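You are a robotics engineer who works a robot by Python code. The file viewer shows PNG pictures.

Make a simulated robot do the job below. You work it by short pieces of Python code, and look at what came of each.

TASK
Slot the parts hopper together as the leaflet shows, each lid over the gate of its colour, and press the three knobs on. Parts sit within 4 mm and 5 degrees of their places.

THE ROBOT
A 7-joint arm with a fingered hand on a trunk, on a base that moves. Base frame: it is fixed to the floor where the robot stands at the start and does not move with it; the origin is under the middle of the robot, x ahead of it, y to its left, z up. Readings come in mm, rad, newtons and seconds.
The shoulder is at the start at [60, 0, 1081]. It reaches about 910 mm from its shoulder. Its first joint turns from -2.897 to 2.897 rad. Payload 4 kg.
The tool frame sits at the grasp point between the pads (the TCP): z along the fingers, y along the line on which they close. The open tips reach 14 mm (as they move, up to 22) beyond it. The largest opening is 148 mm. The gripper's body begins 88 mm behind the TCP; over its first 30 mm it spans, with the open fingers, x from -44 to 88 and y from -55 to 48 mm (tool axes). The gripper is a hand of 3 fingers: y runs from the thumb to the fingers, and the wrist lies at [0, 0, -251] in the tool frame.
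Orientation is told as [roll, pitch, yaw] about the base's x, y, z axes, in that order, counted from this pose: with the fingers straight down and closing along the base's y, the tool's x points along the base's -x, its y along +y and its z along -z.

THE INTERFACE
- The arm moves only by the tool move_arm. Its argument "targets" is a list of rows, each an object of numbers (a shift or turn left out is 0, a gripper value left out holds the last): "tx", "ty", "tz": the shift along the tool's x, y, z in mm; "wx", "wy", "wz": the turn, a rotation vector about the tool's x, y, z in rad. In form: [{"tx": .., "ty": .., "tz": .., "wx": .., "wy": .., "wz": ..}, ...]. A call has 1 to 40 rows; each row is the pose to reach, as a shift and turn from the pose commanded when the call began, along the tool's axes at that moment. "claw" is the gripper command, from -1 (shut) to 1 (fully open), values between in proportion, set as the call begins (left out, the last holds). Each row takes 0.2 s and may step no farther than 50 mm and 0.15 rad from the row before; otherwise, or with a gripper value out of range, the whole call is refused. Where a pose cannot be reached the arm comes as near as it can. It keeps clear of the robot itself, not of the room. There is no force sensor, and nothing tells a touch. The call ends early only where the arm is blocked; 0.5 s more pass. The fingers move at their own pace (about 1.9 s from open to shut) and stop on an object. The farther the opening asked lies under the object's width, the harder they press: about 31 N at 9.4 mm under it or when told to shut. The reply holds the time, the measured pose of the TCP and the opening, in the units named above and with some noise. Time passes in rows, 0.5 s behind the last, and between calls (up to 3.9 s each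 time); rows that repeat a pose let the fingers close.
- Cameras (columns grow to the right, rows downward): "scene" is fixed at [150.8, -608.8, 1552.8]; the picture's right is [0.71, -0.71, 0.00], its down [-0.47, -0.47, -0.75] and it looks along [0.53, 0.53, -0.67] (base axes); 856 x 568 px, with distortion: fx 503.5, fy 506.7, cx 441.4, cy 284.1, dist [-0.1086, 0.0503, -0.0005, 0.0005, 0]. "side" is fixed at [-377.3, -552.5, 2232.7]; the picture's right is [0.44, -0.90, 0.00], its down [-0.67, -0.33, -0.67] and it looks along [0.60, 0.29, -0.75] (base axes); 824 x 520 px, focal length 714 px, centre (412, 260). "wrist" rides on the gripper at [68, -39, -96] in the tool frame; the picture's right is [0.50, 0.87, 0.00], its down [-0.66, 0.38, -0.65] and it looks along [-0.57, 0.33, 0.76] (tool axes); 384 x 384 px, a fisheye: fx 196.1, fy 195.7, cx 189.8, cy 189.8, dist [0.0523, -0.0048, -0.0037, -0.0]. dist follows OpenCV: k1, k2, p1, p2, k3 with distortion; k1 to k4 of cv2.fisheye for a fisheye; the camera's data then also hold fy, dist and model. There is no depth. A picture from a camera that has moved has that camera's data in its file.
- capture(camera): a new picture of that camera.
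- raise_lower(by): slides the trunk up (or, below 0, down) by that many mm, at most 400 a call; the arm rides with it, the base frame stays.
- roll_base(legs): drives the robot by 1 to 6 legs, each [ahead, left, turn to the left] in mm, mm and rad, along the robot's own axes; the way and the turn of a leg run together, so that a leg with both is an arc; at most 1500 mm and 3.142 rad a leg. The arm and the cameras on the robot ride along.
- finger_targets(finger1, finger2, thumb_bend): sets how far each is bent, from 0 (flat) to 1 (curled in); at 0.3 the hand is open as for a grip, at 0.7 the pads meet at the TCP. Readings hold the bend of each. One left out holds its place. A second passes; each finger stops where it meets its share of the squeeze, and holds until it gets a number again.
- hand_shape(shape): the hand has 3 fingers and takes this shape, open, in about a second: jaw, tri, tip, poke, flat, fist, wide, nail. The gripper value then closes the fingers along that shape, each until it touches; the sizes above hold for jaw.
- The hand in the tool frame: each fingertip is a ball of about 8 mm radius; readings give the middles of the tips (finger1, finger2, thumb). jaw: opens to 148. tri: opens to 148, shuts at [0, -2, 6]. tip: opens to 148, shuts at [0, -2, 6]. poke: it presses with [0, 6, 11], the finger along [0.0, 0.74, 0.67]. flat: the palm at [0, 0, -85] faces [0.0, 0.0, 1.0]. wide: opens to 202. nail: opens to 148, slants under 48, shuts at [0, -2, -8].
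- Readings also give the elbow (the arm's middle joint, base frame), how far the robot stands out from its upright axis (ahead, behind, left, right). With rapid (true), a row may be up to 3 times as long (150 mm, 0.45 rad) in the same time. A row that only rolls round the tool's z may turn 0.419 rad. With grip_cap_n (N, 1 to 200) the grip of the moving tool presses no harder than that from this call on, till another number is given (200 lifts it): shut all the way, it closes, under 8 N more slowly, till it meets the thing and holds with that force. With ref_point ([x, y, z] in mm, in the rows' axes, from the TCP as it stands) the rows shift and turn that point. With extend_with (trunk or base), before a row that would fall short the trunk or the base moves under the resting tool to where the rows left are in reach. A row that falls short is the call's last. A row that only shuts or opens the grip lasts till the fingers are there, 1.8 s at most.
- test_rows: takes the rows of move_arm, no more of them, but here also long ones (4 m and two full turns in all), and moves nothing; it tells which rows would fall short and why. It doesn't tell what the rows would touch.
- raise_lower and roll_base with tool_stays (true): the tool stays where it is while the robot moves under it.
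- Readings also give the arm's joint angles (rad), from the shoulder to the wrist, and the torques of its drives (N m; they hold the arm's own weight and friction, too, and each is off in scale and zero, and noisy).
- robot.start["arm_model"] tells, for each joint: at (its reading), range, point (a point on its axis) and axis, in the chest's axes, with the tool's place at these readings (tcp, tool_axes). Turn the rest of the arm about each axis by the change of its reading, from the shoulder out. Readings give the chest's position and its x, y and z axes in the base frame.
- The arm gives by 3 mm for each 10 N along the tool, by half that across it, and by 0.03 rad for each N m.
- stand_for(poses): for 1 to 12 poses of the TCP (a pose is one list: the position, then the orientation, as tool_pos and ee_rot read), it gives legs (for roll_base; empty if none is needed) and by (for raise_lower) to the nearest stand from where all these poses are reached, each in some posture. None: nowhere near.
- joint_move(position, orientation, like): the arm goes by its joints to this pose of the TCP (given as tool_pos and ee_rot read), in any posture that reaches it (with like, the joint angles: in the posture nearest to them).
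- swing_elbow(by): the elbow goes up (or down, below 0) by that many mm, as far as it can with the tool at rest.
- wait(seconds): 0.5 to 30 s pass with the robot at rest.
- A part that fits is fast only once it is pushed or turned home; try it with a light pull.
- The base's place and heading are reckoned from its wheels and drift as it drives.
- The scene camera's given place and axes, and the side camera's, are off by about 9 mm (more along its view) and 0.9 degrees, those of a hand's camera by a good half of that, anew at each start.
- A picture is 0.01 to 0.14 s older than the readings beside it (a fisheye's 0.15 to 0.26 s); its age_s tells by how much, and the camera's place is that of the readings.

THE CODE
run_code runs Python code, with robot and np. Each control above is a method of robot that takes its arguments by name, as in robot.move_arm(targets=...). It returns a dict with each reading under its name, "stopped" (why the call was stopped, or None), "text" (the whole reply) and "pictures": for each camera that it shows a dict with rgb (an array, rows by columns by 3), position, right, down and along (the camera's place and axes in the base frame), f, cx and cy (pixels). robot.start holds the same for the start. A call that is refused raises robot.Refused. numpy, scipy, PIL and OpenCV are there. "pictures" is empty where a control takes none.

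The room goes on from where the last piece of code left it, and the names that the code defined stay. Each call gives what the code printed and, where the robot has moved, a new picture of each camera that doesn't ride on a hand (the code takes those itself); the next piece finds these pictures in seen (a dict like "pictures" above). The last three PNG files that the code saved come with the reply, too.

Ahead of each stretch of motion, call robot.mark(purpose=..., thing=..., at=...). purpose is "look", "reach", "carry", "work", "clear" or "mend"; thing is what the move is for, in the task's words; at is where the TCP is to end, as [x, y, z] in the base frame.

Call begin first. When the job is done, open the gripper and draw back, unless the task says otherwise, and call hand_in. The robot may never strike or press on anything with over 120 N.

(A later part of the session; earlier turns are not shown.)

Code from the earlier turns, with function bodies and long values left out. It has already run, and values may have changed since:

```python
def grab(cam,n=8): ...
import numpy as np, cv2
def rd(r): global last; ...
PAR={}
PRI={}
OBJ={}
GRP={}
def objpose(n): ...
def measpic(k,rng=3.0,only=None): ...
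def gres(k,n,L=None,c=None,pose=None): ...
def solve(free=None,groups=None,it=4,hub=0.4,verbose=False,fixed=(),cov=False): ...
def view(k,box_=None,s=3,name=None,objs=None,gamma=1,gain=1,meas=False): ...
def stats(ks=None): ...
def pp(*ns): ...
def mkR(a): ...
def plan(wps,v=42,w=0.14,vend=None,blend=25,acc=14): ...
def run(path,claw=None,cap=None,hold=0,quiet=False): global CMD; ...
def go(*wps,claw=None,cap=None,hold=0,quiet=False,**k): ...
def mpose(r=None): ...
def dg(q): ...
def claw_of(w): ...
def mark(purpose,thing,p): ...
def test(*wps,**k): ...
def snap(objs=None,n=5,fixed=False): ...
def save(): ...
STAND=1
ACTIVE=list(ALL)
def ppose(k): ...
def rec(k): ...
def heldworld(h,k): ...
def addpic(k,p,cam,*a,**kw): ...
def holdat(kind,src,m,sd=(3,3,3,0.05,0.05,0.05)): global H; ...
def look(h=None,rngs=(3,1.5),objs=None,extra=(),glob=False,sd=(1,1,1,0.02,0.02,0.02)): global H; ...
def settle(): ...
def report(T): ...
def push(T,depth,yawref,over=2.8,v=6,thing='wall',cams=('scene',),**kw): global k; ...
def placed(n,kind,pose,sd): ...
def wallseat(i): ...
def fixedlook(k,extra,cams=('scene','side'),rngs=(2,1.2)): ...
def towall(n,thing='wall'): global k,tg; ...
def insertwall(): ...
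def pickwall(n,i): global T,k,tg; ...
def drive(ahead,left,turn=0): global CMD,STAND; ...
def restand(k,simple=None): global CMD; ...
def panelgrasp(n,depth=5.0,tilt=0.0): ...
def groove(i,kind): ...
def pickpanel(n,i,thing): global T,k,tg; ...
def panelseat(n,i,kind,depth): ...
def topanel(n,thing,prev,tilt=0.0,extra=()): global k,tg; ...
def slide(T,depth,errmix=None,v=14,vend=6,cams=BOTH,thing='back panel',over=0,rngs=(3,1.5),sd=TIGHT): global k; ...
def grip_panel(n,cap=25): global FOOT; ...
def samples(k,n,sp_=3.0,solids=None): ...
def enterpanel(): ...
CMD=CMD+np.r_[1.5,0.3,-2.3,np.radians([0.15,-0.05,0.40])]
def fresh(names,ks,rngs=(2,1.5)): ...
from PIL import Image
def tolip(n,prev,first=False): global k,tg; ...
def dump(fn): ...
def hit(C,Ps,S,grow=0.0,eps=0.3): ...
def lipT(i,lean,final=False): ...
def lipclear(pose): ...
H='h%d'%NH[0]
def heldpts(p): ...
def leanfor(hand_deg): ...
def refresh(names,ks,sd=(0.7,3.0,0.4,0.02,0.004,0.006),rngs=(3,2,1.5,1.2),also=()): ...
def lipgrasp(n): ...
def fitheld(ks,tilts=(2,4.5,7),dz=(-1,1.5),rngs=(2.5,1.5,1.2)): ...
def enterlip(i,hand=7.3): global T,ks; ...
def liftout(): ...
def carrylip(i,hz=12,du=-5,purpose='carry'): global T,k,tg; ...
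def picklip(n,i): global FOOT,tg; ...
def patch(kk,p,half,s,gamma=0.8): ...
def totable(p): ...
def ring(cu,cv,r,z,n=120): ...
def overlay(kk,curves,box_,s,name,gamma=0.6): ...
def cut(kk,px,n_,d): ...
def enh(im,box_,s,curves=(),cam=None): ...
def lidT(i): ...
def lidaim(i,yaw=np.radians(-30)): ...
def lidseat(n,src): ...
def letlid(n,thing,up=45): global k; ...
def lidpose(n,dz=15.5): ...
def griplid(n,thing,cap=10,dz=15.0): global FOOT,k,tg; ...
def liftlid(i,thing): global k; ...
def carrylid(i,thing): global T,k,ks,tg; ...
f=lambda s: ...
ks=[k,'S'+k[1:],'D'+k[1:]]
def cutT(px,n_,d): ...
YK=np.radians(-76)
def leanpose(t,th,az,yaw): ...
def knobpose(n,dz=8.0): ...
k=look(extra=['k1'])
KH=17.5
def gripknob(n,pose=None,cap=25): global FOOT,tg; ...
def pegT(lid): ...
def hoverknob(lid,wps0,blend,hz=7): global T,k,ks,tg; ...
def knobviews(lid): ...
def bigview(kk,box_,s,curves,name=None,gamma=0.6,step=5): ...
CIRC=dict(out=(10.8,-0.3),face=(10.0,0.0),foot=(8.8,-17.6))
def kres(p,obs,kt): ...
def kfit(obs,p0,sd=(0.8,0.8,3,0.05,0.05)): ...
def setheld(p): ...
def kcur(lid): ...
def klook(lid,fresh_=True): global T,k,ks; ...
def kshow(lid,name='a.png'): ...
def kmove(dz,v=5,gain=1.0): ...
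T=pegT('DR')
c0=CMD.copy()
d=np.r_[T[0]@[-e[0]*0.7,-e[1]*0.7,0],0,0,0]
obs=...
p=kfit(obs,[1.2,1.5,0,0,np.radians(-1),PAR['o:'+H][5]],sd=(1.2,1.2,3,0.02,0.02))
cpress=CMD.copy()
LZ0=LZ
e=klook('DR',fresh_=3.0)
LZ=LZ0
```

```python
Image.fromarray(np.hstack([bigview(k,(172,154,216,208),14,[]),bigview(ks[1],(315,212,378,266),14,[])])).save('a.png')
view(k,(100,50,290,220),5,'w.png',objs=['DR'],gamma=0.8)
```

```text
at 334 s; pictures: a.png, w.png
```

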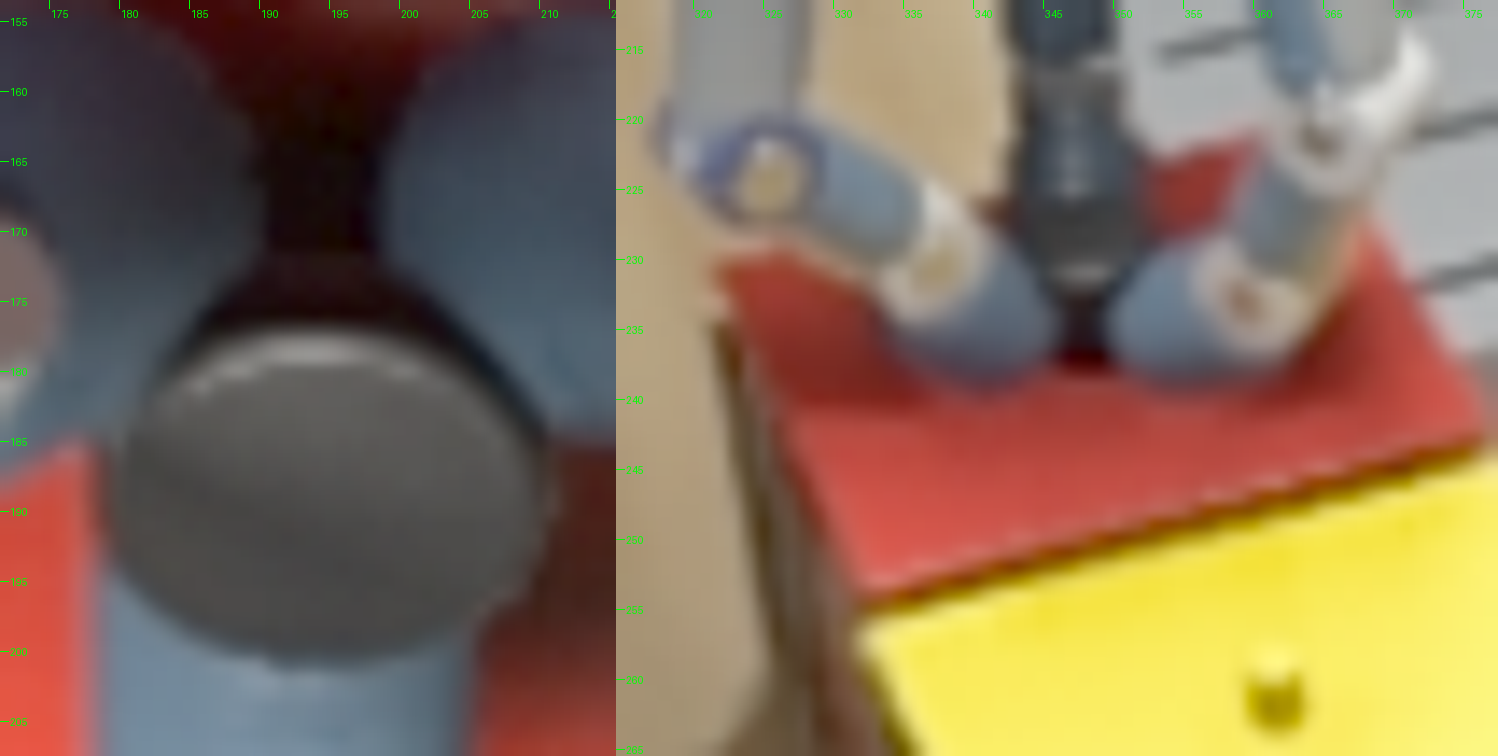

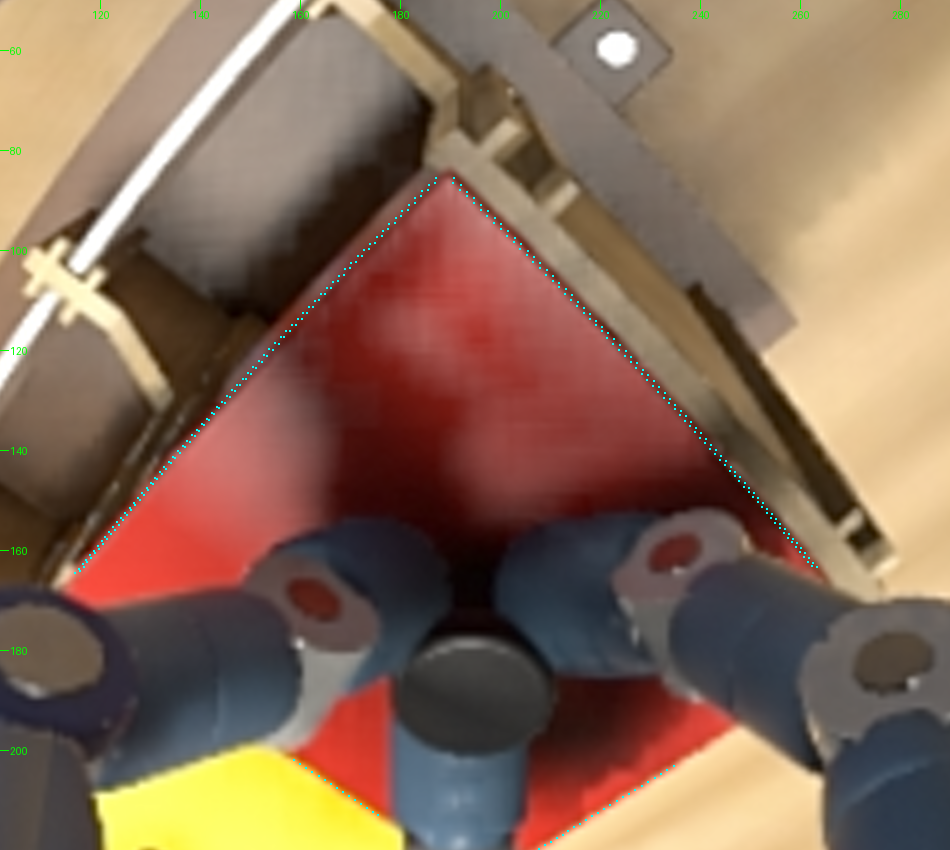

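```python
def letknob(up=27,w=34):
    mark('clear','knob',CMD+[0,0,up,0,0,0]); c0=CMD.copy()
    run([c0+[0,0,z,0,0,0] for z in (0.5,2,12,up)],claw=claw_of(w),hold=2)
def knobfit(n,lid,z0=KH):
    """knob standing on its lid: free height only"""
    global k,ks
    PAR['o:'+lid][2]=LZ; PAR['o:'+lid][3:5]=0; p=PAR['o:'+lid]
    if n not in OBJ: placed(n,'knob',[p[0],p[1],LZ+z0,0,0,0],(0.25,0.25,2.0,0.003,0.003,0.001))
    k=snap(list(ACTIVE)); rec(k); ks=[k,'S'+k[1:],'D'+k[1:]]
    addpic(ks[1],grab('scene',8),'scene',last,STAND,list(ACTIVE),k); addpic(ks[2],grab('side',8),'side',last,STAND,list(ACTIVE),k)
    for g in [g for g in GRP if g[1] in(lid,n)]: del GRP[g]
    PRI['o:'+lid]=(p.copy(),np.array([1.5,1.5,1.0,0.01,0.01,0.02]))
    oth=[o for o in ACTIVE if o!=n]
    for r_ in (3,2,1.2):
        measpic(k,r_,only=oth); [measpic(kk,min(r_,2),only=[lid]) for kk in ks[1:]]
        solve(['p:'+k,'o:'+lid],[g for g in GRP if g[0] in ks],it=3)
    p=PAR['o:'+lid]; m=np.r_[p[:2],p[2]+z0,0,0,0]; PAR['o:'+n]=m.copy(); PRI['o:'+n]=(m,np.array([0.25,0.25,2.0,0.003,0.003,0.001]))
    for r_ in (2.5,1.5,1.2):
        [measpic(kk,r_,only=[n]) for kk in ks]; solve(['o:'+n],[g for g in GRP if g[0] in ks and g[1]==n],it=3)
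    pp('o:'+lid,'o:'+n); print('knob top over lid',round(PAR['o:'+n][2]-p[2],2)); stats(ks)
run([cpress+[0,0,2,0,0,0],cpress+[0,0,-0.5,0,0,0]],hold=1,quiet=True)
letknob()
knobfit('KR','DR')
Image.fromarray(np.hstack([bigview(k,(170,135,218,189),14,[]),bigview(ks[1],(334,219,361,246),28,[])])).save('a.png')
view(k,(100,40,290,210),5,'w.png',objs=['DR','KR'],gamma=0.7)
```

```text
t 336.7 pose [537.23 295.36 987.55  -0.13   1.02 -75.97] err [-2.77 -0.81 -1.2  -0.62 -0.3  -0.19] w 32.7
   tips [[19.8, 12.2, 6.2], [-20.8, 12.2, 6.4], [-0.1, -23.8, 6.1]] q [-0.646, 0.094, -0.785, 2.471, 0.108, 0.621, -0.469] tq [0.13, -4.69, -0.38, -4.16, 0.0, 0.01, -0.06] cz 1150.7
picture W133
o:DR [ 19.76  85.06 148.94   0.53   0.32   0.78]
o:KR [ 19.66  85.12 166.5    0.01   0.02   0.  ]
knob top over lid 17.56
W133 base:137/138/0.11 rackW:100/100/0.08 rackP:29/29/0.11 k2:36/36/0.37 A1:26/31/0.24 A2:64/68/0.26 A3:163/167/0.31 L0:12/12/0.23 L1:35/36/0.37 L2:62/62/0.42 DB:21/21/0.41 DY:42/42/0.25 DR:148/152/0.34 KR:29/35/0.30
S133 DR:38/39/0.17 KR:28/36/0.43
D133 DR:37/37/0.10 KR:26/28/0.68
at 337 s; pictures: scene, side, a.png, w.png
```

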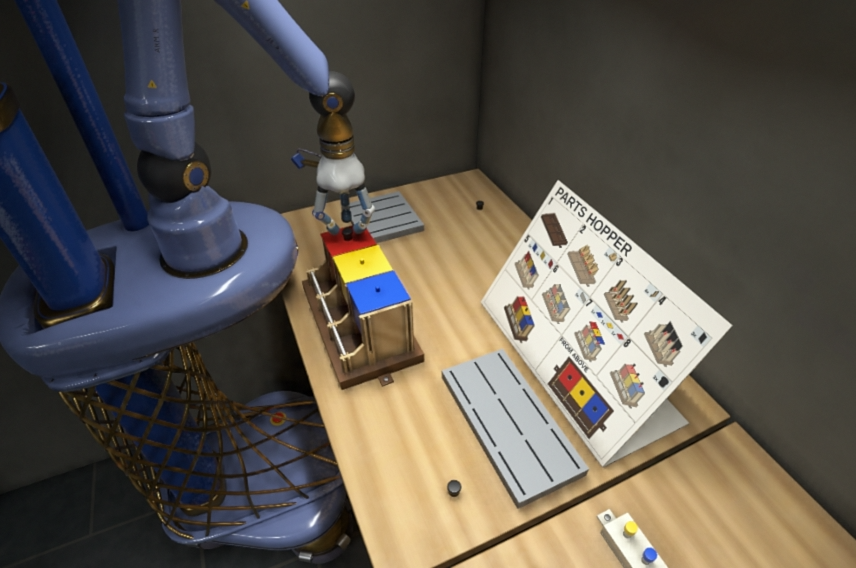

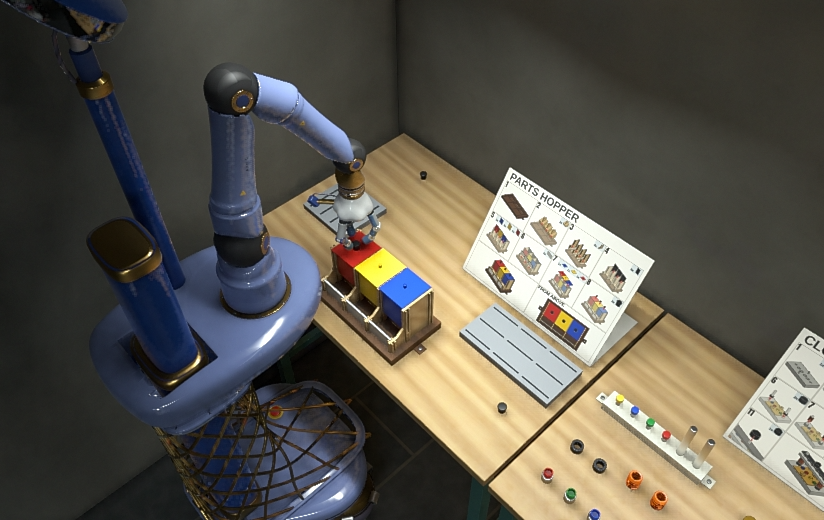

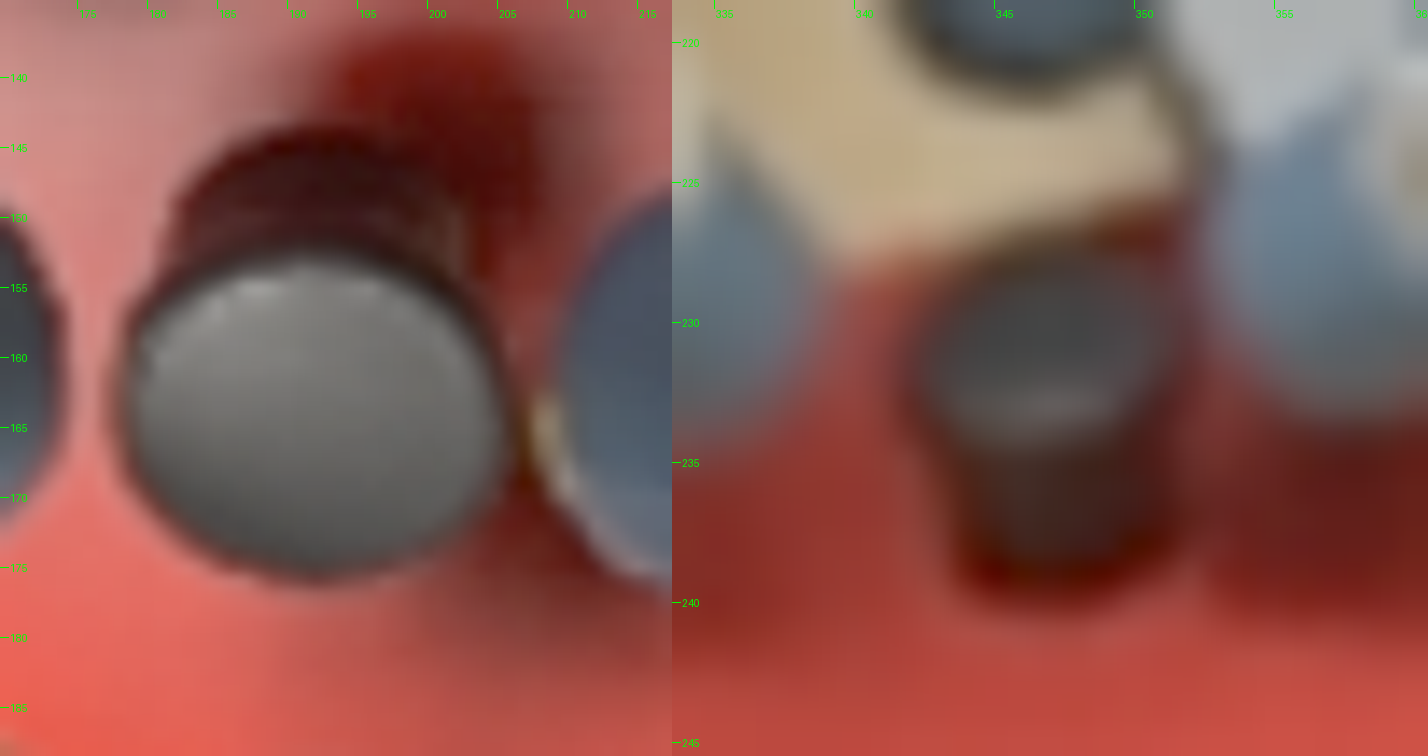

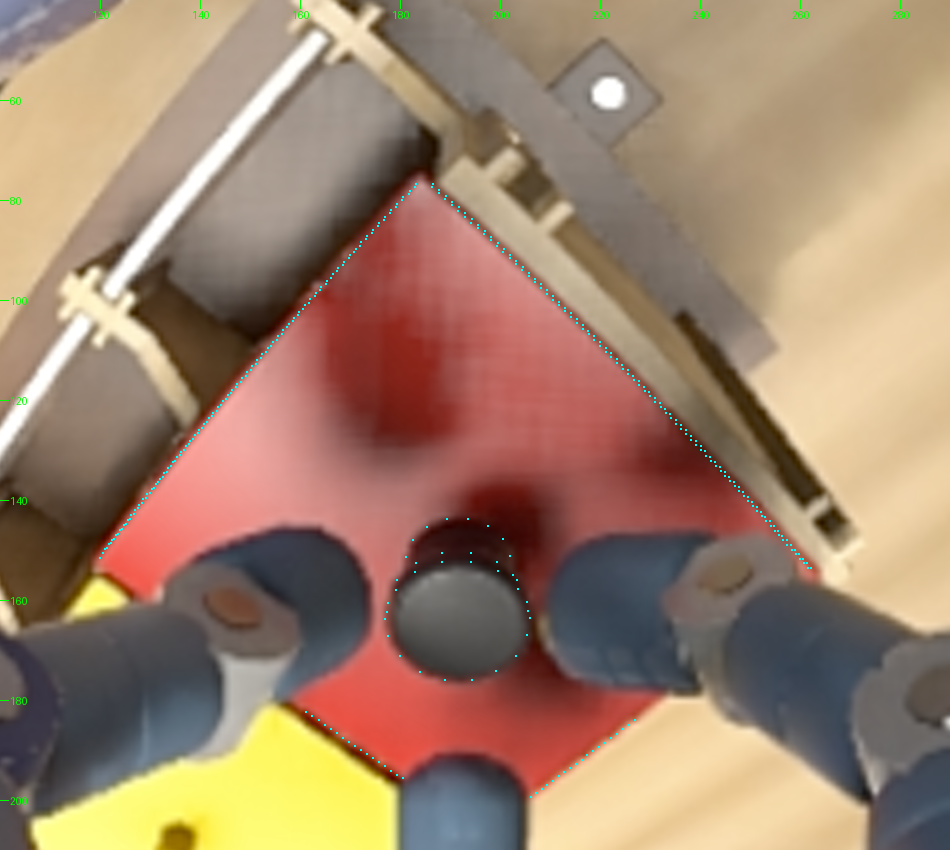

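```python
def lidlook(lid,n):
    """hand pose and lid pose; the knob rides with the lid"""
    global k,ks
    k=snap(list(ACTIVE)); rec(k); ks=[k,'S'+k[1:],'D'+k[1:]]
    addpic(ks[1],grab('scene',6),'scene',last,STAND,list(ACTIVE),k); addpic(ks[2],grab('side',6),'side',last,STAND,list(ACTIVE),k)
    for g in [g for g in GRP if g[1] in(lid,n)]: del GRP[g]
    p=PAR['o:'+lid]; m=p.copy(); m[3:5]=0; PRI['o:'+lid]=(m,np.array([2.5,2.5,1.5,0.015,0.015,0.03]))
    oth=[o for o in ACTIVE if o!=n]
    for r_ in (4,2.5,1.5,1.2):
        measpic(k,r_,only=oth); [measpic(kk,min(r_,2),only=[lid]) for kk in ks[1:]]
        solve(['p:'+k,'o:'+lid],[g for g in GRP if g[0] in ks],it=3)
    p=PAR['o:'+lid]
    if n in OBJ: PAR['o:'+n][:3]=p[:3]+[0,0,KH]
    print(lid,dg(p),'hand',dg(ppose(k)),'err',dg(ppose(k)-CMD),'tq',last['joint torques'][1:4:2]); return p.copy()
Rb,tb=objpose('base'); kt=objpose('KR')[1]
tg=np.r_[kt+[0.8,0.3,9.8],0,0,YK]; mark('mend','red lid',tg)
go(tg-(ppose(k)-CMD)*[1,1,0,1,1,0],v=8,vend=2,quiet=True); print(dg(mpose()-tg))
run([CMD.copy()],claw=-1,cap=10)
p=lidlook('DR','KR')
d=Rb@np.r_[22.5-p[0],86.0-p[1],0]; print('shift',d.round(2))
if np.linalg.norm(d)>1.0:
    c0=CMD.copy(); run([c0+np.r_[d*f,0,0,0] for f in (0.5,1.1)],hold=2,quiet=True)
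    p=lidlook('DR','KR')
view(k,(100,40,290,220),5,'w.png',objs=['DR'],gamma=0.7)
```

```text
[ 1.23 -0.69 -0.19  0.14  0.38  0.03]
t 339.0 pose [539.11 294.03 971.95   0.14   0.38 -75.97] err [-1.37 -1.22  0.01 -0.39 -0.01  0.03] w 18.7
   tips [[14.9, 9.0, 5.2], [-13.8, 8.2, 4.9], [0.7, -15.7, 6.0]] q [-0.602, 0.15, -0.761, 2.492, 0.201, 0.555, -0.569] tq [0.25, -5.65, -0.61, -4.02, -0.02, 0.03, -0.03] cz 1150.7
picture W134
DR [ 21.38  85.05 149.41   0.74   0.03   0.1 ] hand [538.37 294.3  971.61   0.17   0.28 -76.1 ] err [-2.11 -0.95 -0.34 -0.36 -0.12 -0.1 ] tq [-5.65, -4.02]
shift [1.12 0.94 0.  ]
picture W135
DR [ 21.72  85.09 150.03   1.39   0.33   0.17] hand [538.88 295.46 971.33   0.23   0.31 -76.06] err [-2.83 -0.83 -0.61 -0.31 -0.09 -0.06] tq [-6.08, -3.88]
at 340 s; pictures: scene, side, w.png
```

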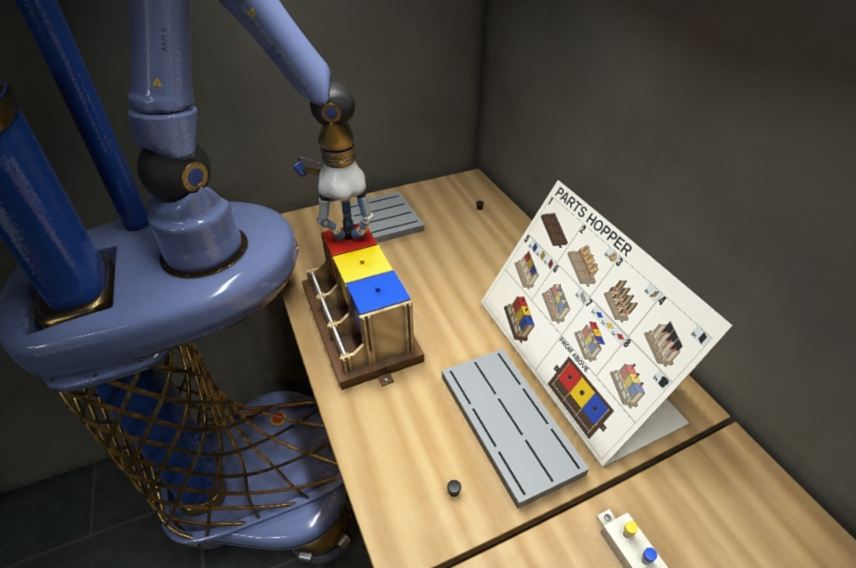

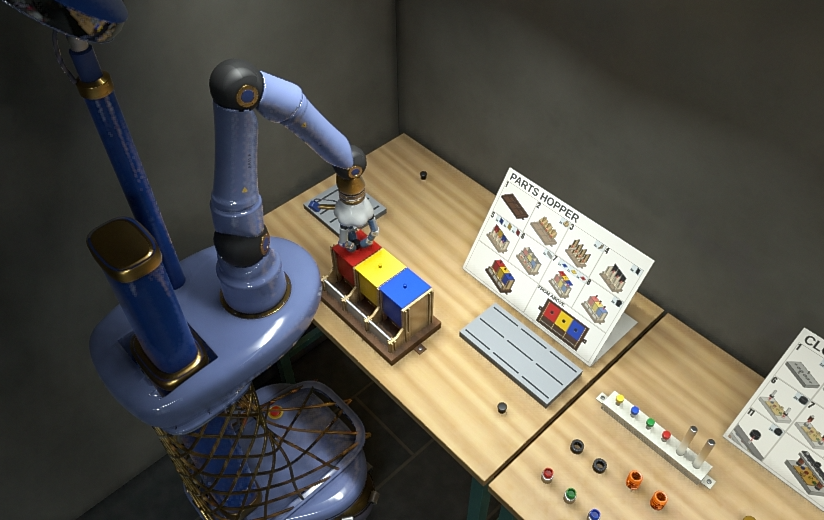

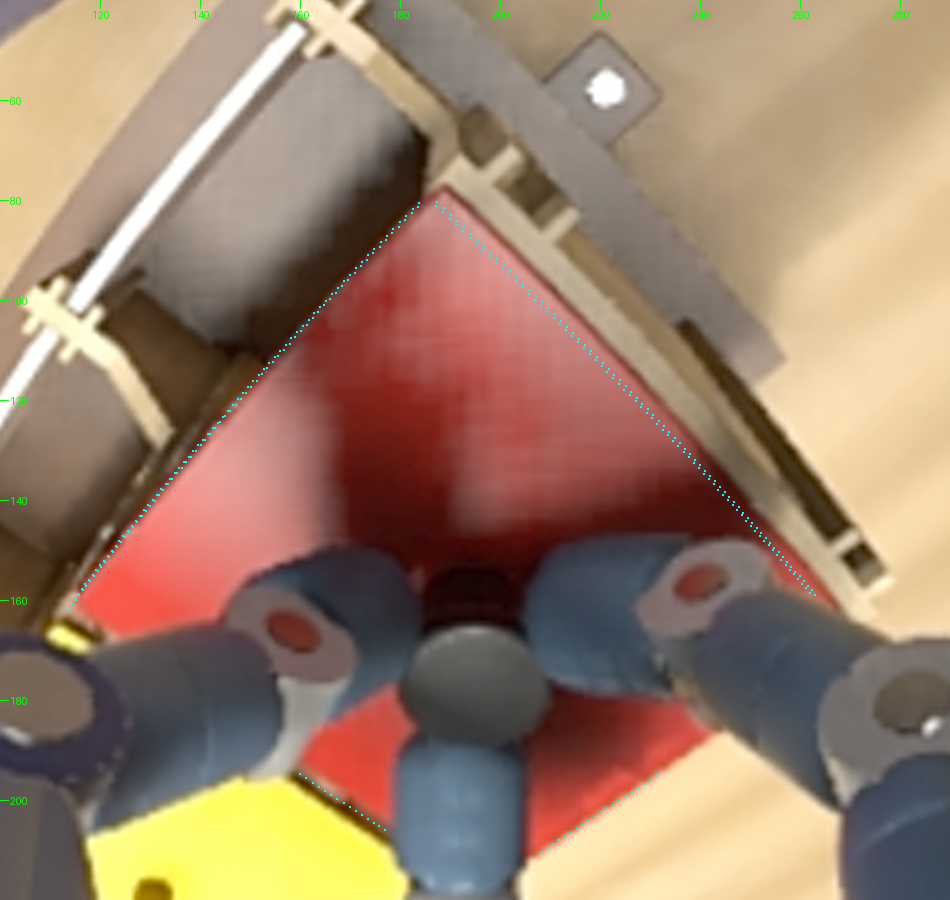

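```python
def lidfit(lid,n,starts=((0,0),(0,1.5),(0,-1.5),(1.5,0),(-1.5,0)),zsd=0.4):
    p0=PAR['o:'+lid].copy(); out=[]; oth=[o for o in ACTIVE if o!=n]
    for dx,dy in starts:
        m=p0.copy(); m[:2]+=[dx,dy]; m[2]=LZ; m[3:5]=0; PAR['o:'+lid]=m.copy(); PRI['o:'+lid]=(m,np.array([2.5,2.5,zsd,0.005,0.005,0.03]))
        for r_ in (2,1.5,1.2):
            [measpic(kk,r_,only=[lid]) for kk in ks]; solve(['o:'+lid],[g for g in GRP if g[0] in ks and g[1]==lid],it=2)
        sc=sum(np.exp(-0.5*np.asarray(gres(*g))**2).sum() for g in GRP if g[0] in ks and g[1]==lid); out.append((sc,PAR['o:'+lid].copy()))
    for s_,p in out: print('  ',round(s_),dg(p))
    m=max(out,key=lambda a:a[0])[1]; PAR['o:'+lid]=m.copy()
    [measpic(kk,1.2,only=[lid]) for kk in ks]
    if n in OBJ: PAR['o:'+n][:3]=m[:3]+[0,0,KH]
    return m
LZ=149.4
p=lidfit('DR','KR'); print(dg(p)); stats(ks)
view(k,(100,40,290,220),5,'w.png',objs=['DR','A3'],gamma=0.7)
view(ks[1],(312,205,385,265),13,'s.png',objs=['DR','DY'],gamma=0.8)
```

```text
162 [ 21.99  85.14 149.34   0.29   0.02  -0.36]
   209 [ 22.2   86.48 149.07   0.47   0.01  -0.37]
   155 [ 21.44  83.46 150.08  -0.05   0.05  -0.55]
   163 [ 22.01  85.16 149.32   0.3    0.03  -0.33]
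   164 [ 21.97  85.17 149.35   0.31   0.02  -0.31]
[ 22.2   86.48 149.07   0.47   0.01  -0.37]
W135 base:148/148/0.17 rackW:100/100/0.08 rackP:24/24/0.11 k2:36/36/0.35 A0:32/33/0.21 A1:40/42/0.32 A2:96/97/0.44 A3:169/188/0.38 G2:19/20/0.23 L0:31/31/0.26 L1:36/37/0.43 L2:66/67/0.36 DB:18/18/0.27 DY:32/35/0.35 DR:156/160/0.33
S135 DR:35/35/0.32
D135 DR:43/43/0.29
at 340 s; pictures: w.png, s.png
```

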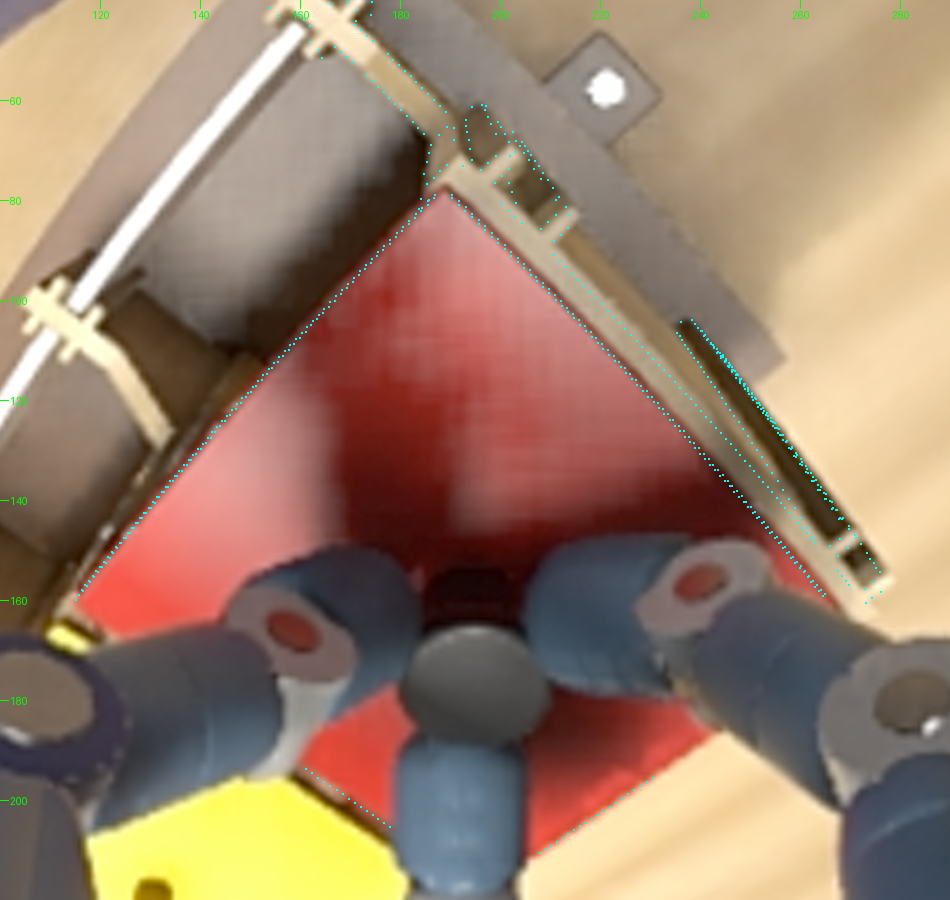

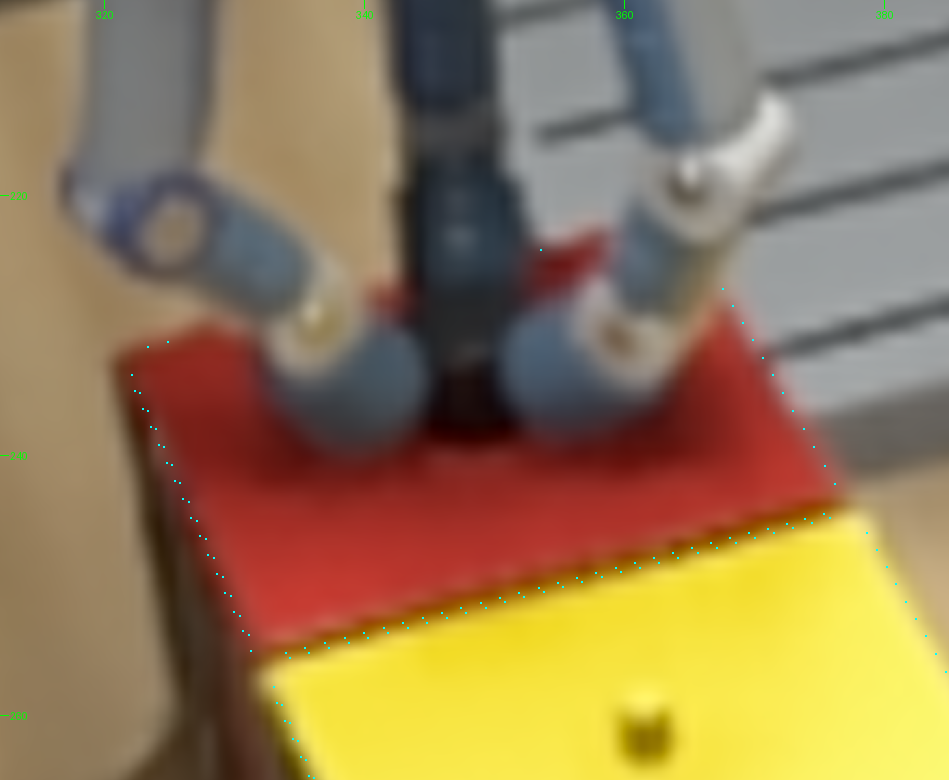

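```python
def knobpose(n,below=1.0,th=0.0):
    t_=objpose(n)[1]; sh_=totable(last['chest position'])+[60,0,0]; d=(t_-sh_)[:2]
    p=leanpose(t_,np.radians(th),np.arctan2(d[1],d[0]),YK); p[:3]=t_+[0,0,-below]-mkR(p[3:])@[0.5,0.8,-10.0]; return p
tg=knobpose('k2',1.7,8); up_=mkR(tg[3:])@[0,0,1]
c0=CMD.copy(); mark('clear','knob',c0+[0,0,35,0,0,0])
wps=[c0+[0,0,38,0,0,0],np.r_[720,385,1000,tg[3:]*[.6,.6,1]],np.r_[tg[:3]+up_*62-[10,3,0],tg[3:]],np.r_[tg[:3]+up_*20,tg[3:]]]
test(*wps,tg)
path=[c0+[0,0,0.5,0,0,0]]+list(plan(wps,blend=[14,45,18],vend=5))
run(path,claw=claw_of(35),hold=2)
mark('reach','knob',tg)
PRI['o:k2']=(PAR['o:k2'].copy(),np.array([3,3,0.15,0.001,0.001,0.001])); PAR['o:k2'][2]=PRI['o:k2'][0][2]=17.4
k=look(extra=['k2']); fixedlook(k,['k2']); print('at',dg(ppose(k)),'err',dg(ppose(k)-CMD)); stats([k,'S'+k[1:],'D'+k[1:]]); pp('o:k2')
view(k,None,3,'w.png')
view(k,(160,130,225,200),14,'w2.png',objs=['k2'],gamma=0.6)
```

```text
16 rows: every row is in reach
fingertips at the last pose, as now bent (base frame): [[1062.0, 142.0, 817.0], [1058.0, 113.0, 818.0], [1036.0, 130.0, 814.0]]
t 344.7 pose [939.93 483.14 840.73   1.52  -7.9  -76.29] err [-1.75 -1.6   0.27 -0.31 -0.11 -0.29] w 33.5
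   tips [[22.0, 13.7, 6.3], [-22.1, 12.9, 6.0], [0.0, -25.2, 6.2]] q [-0.36, 1.417, -0.497, 0.571, 0.541, 1.086, -0.164] tq [-0.22, -21.55, -1.84, -5.22, 0.08, -0.21, -0.04] cz 1149.9
picture W136
at [939.54 481.06 841.25   1.53  -7.86 -76.22] err [-2.13 -3.68  0.79 -0.3  -0.07 -0.22]
W136 k2:33/34/0.23
S136 k2:34/35/0.26
D136 k2:25/25/0.26
o:k2 [946.23 485.79  17.28   0.01  -0.     0.  ]
at 345 s; pictures: scene, side, w.png, w2.png
```

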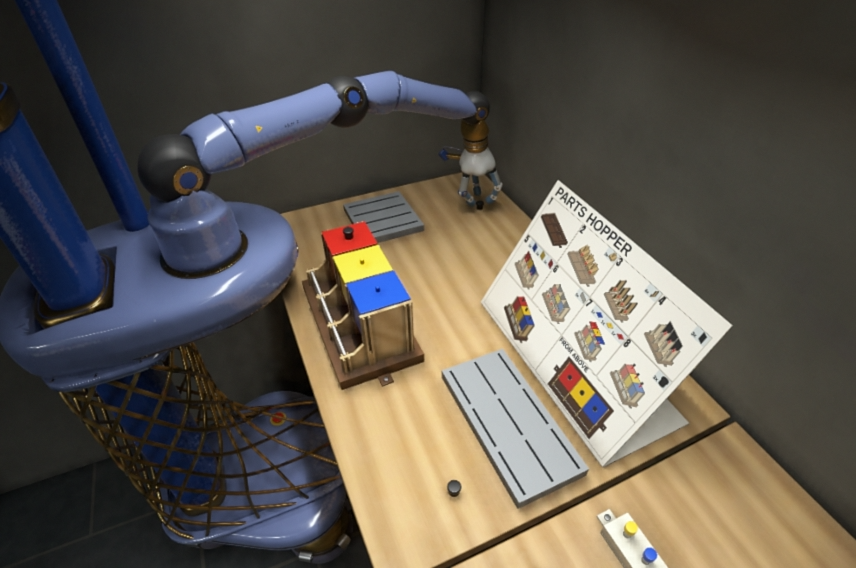

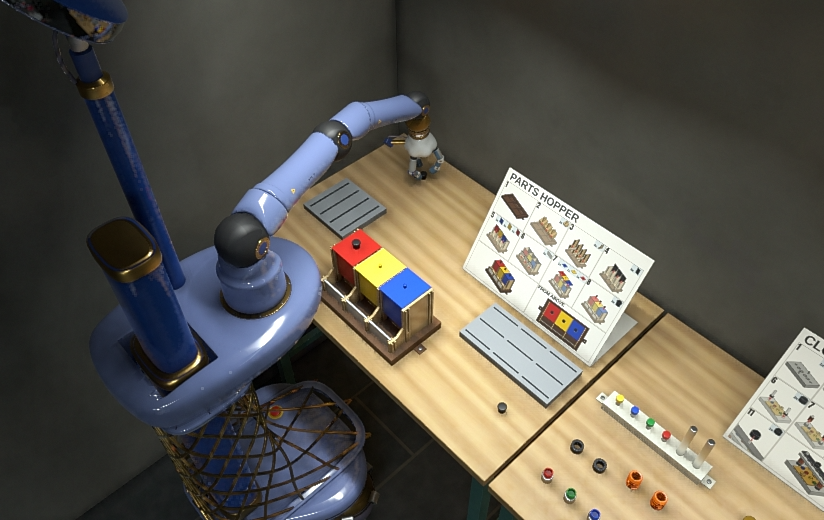

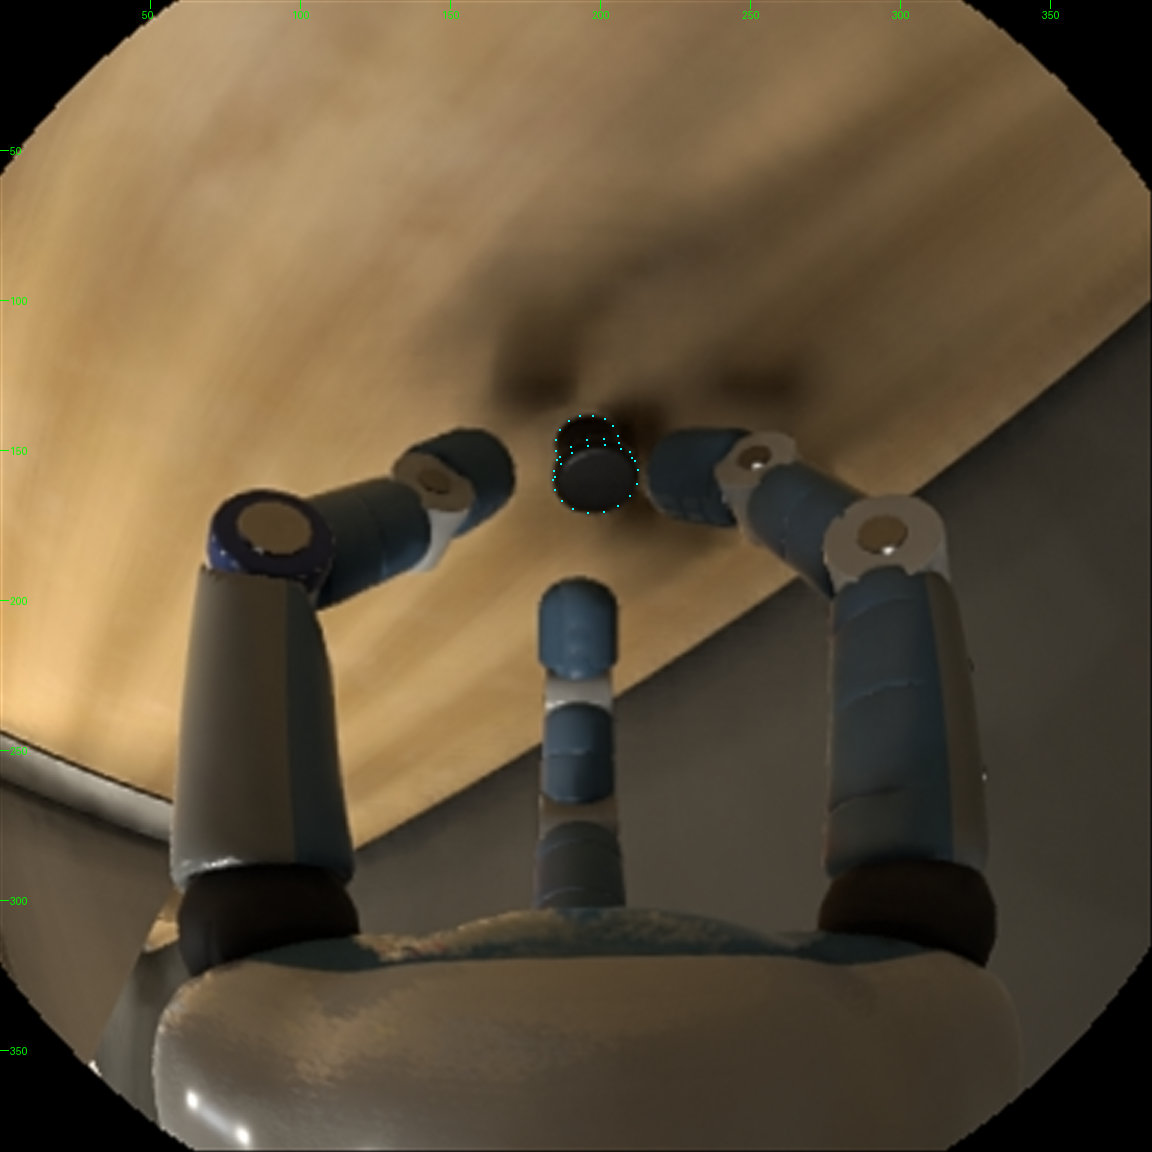

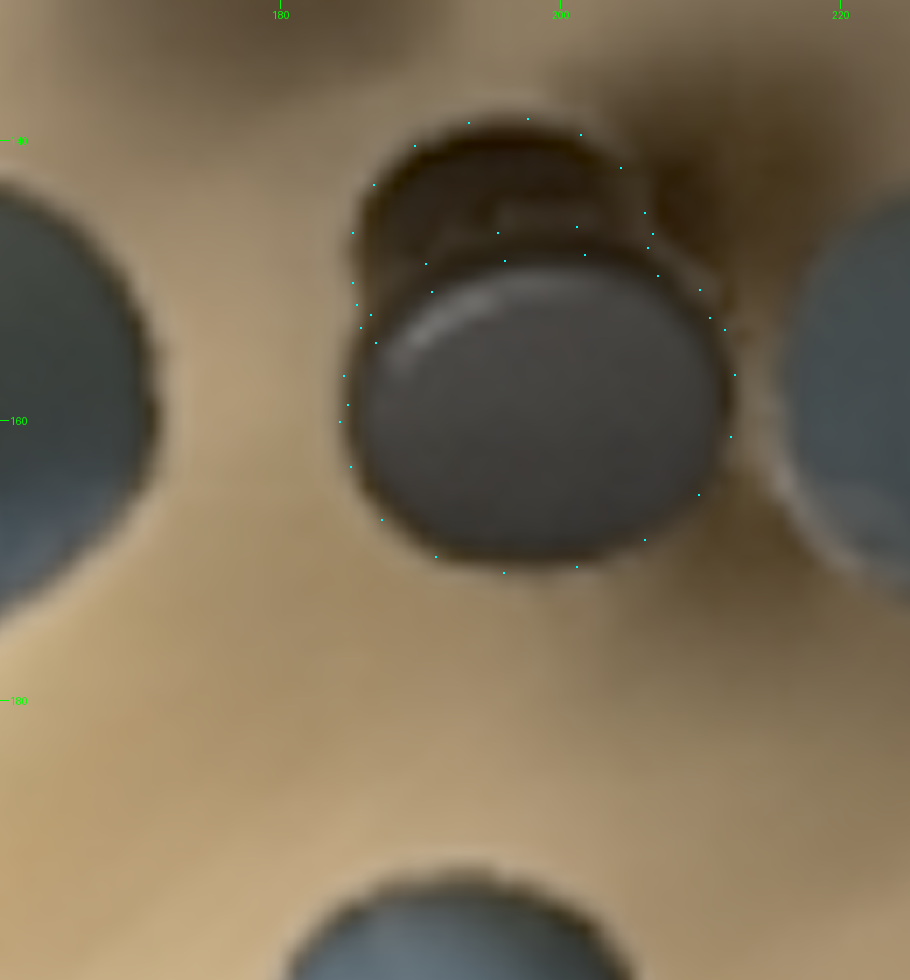

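```python
tg=knobpose('k2',1.7,8); err=(ppose(k)-CMD)*[.7,.85,0.6,.5,.5,0]+[0,0,0.5,0,0,0]
go(tg-err,v=8,vend=2,quiet=True,hold=1)
k=look(extra=['k2']); off=ppose(k)-tg; print('off',dg(off),'by reading',dg(mpose()-tg),last['joint torques'],last['fingertips'])
view(k,(160,140,230,210),13,'w2.png',objs=['k2'],gamma=0.6)
```

```text
picture W137
off [ 0.22 -0.28 -0.42 -0.37 -0.12 -0.26] by reading [-0.46  0.1  -0.82 -0.38 -0.12 -0.28] [0.26, -21.79, -1.37, -5.19, 0.07, -0.23, -0.05] [[22.0, 13.7, 6.3], [-22.1, 12.9, 6.0], [0.0, -25.2, 6.2]]
at 346 s; pictures: scene, side, w2.png
```

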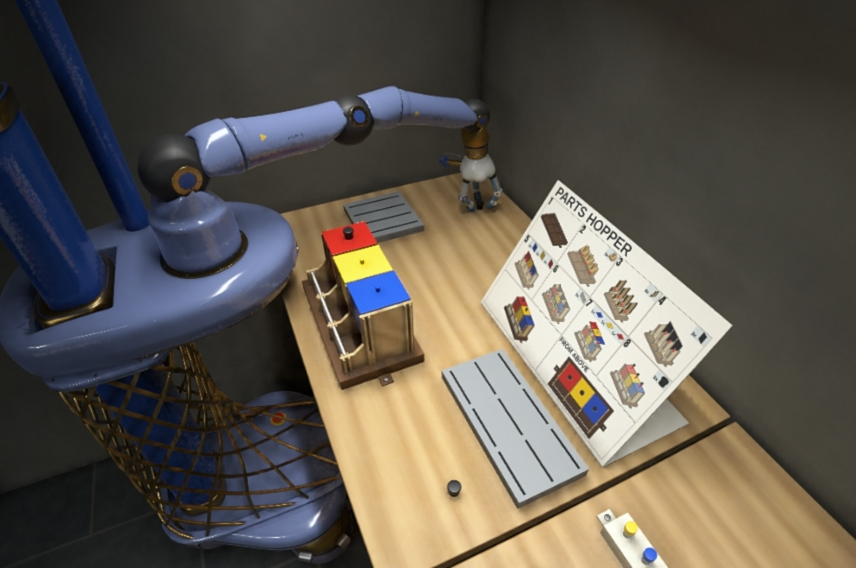

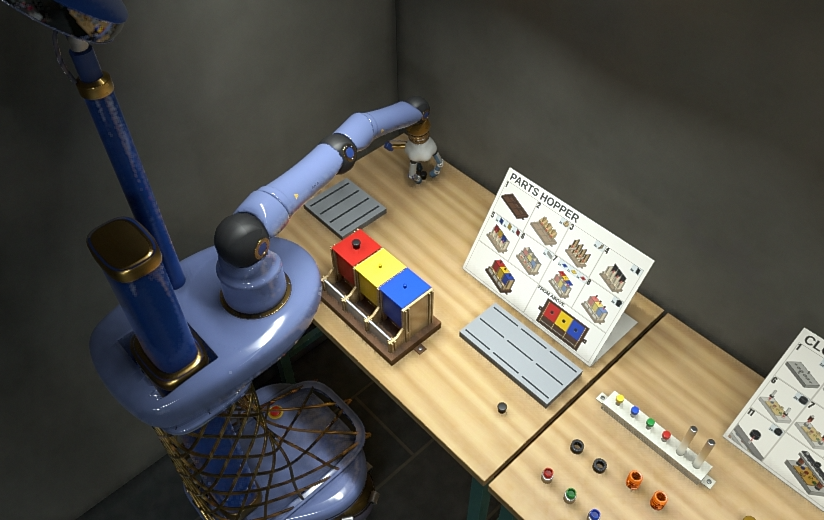

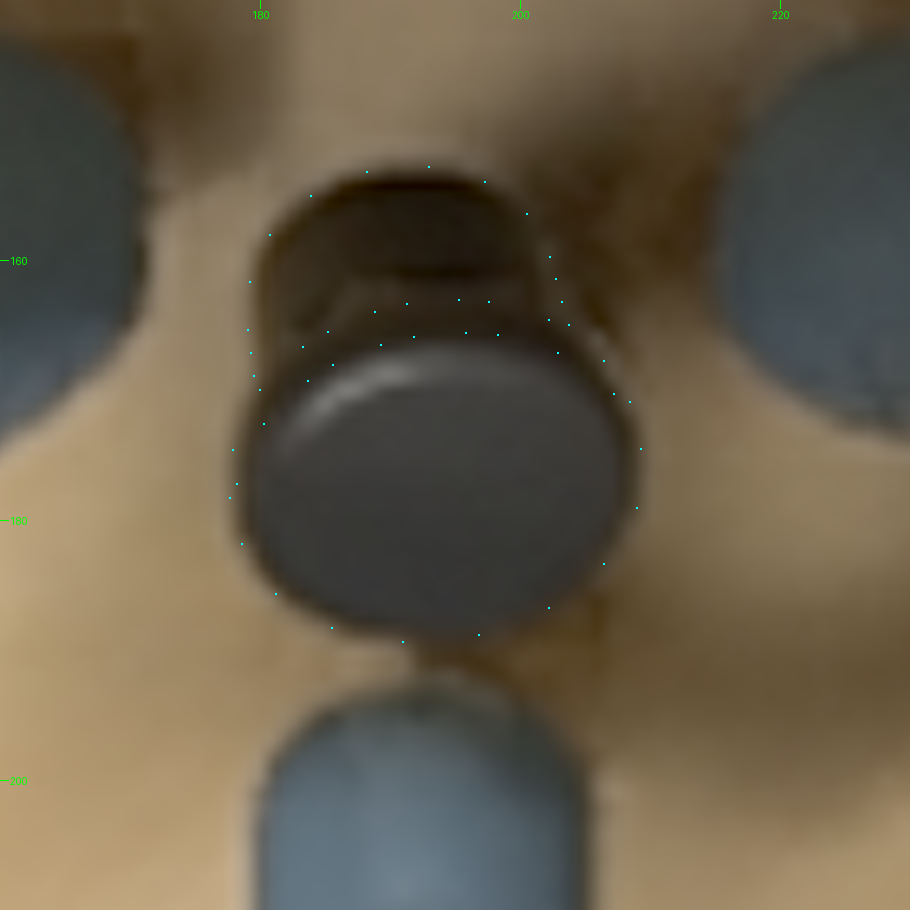

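```python
pk=ppose(k); run([CMD.copy()],claw=-1,cap=25)
holdat('knob','k2',pk); FOOT=np.array([0,0,-KH]); print(dg(PAR['o:'+H]))
mark('carry','knob',np.r_[objpose('DY')[1]+[0,0,KH+8],0,0,0])
c0=CMD.copy(); run([c0+[-1,0,5,0,0,0],c0+[-4,-1,14,0,0,0],c0+[-8,-2,20,0,0,0]],hold=2)
k=snap(list(ACTIVE)+[H]); rec(k); ks=[k,'S'+k[1:],'D'+k[1:]]
addpic(ks[1],grab('scene',6),'scene',last,STAND,list(ACTIVE)+[H],k)
Rk,tk=heldworld(H,k); cur=[(ring(0,0,r_,z_,40)@Rk.T+tk,cl) for (r_,z_),cl in zip(CIRC.values(),[(255,0,255),(255,255,0),(0,255,255)])]
Image.fromarray(np.hstack([bigview(k,(170,146,218,198),16,cc) for cc in ([],cur)])).save('a.png')
```

```text
t 347.1 pose [943.51 485.85 820.63   1.54  -8.01 -76.29] err [-1.95 -3.03  0.16 -0.44 -0.25 -0.29] w 17.3
   tips [[12.9, 7.8, 5.2], [-15.3, 9.3, 5.4], [0.5, -12.9, 4.9]] q [-0.328, 1.522, -0.499, 0.403, 0.532, 1.127, -0.113] tq [0.1, -21.32, -1.58, -5.57, -0.01, -0.16, -0.01] cz 1149.9
[ 0.12  0.94 -7.88 -1.42  7.85 76.26]
t 348.4 pose [936.87 485.63 841.63   1.54  -8.01 -76.29] err [-0.59 -1.25  1.16 -0.44 -0.25 -0.29] w 17.2
   tips [[12.9, 7.8, 5.2], [-15.3, 9.3, 5.4], [0.5, -12.9, 4.9]] q [-0.374, 1.398, -0.489, 0.614, 0.536, 1.061, -0.168] tq [-0.01, -20.88, -2.3, -5.7, -0.03, -0.07, 0.03] cz 1149.9
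picture W138
at 348 s; pictures: scene, side, a.png
```

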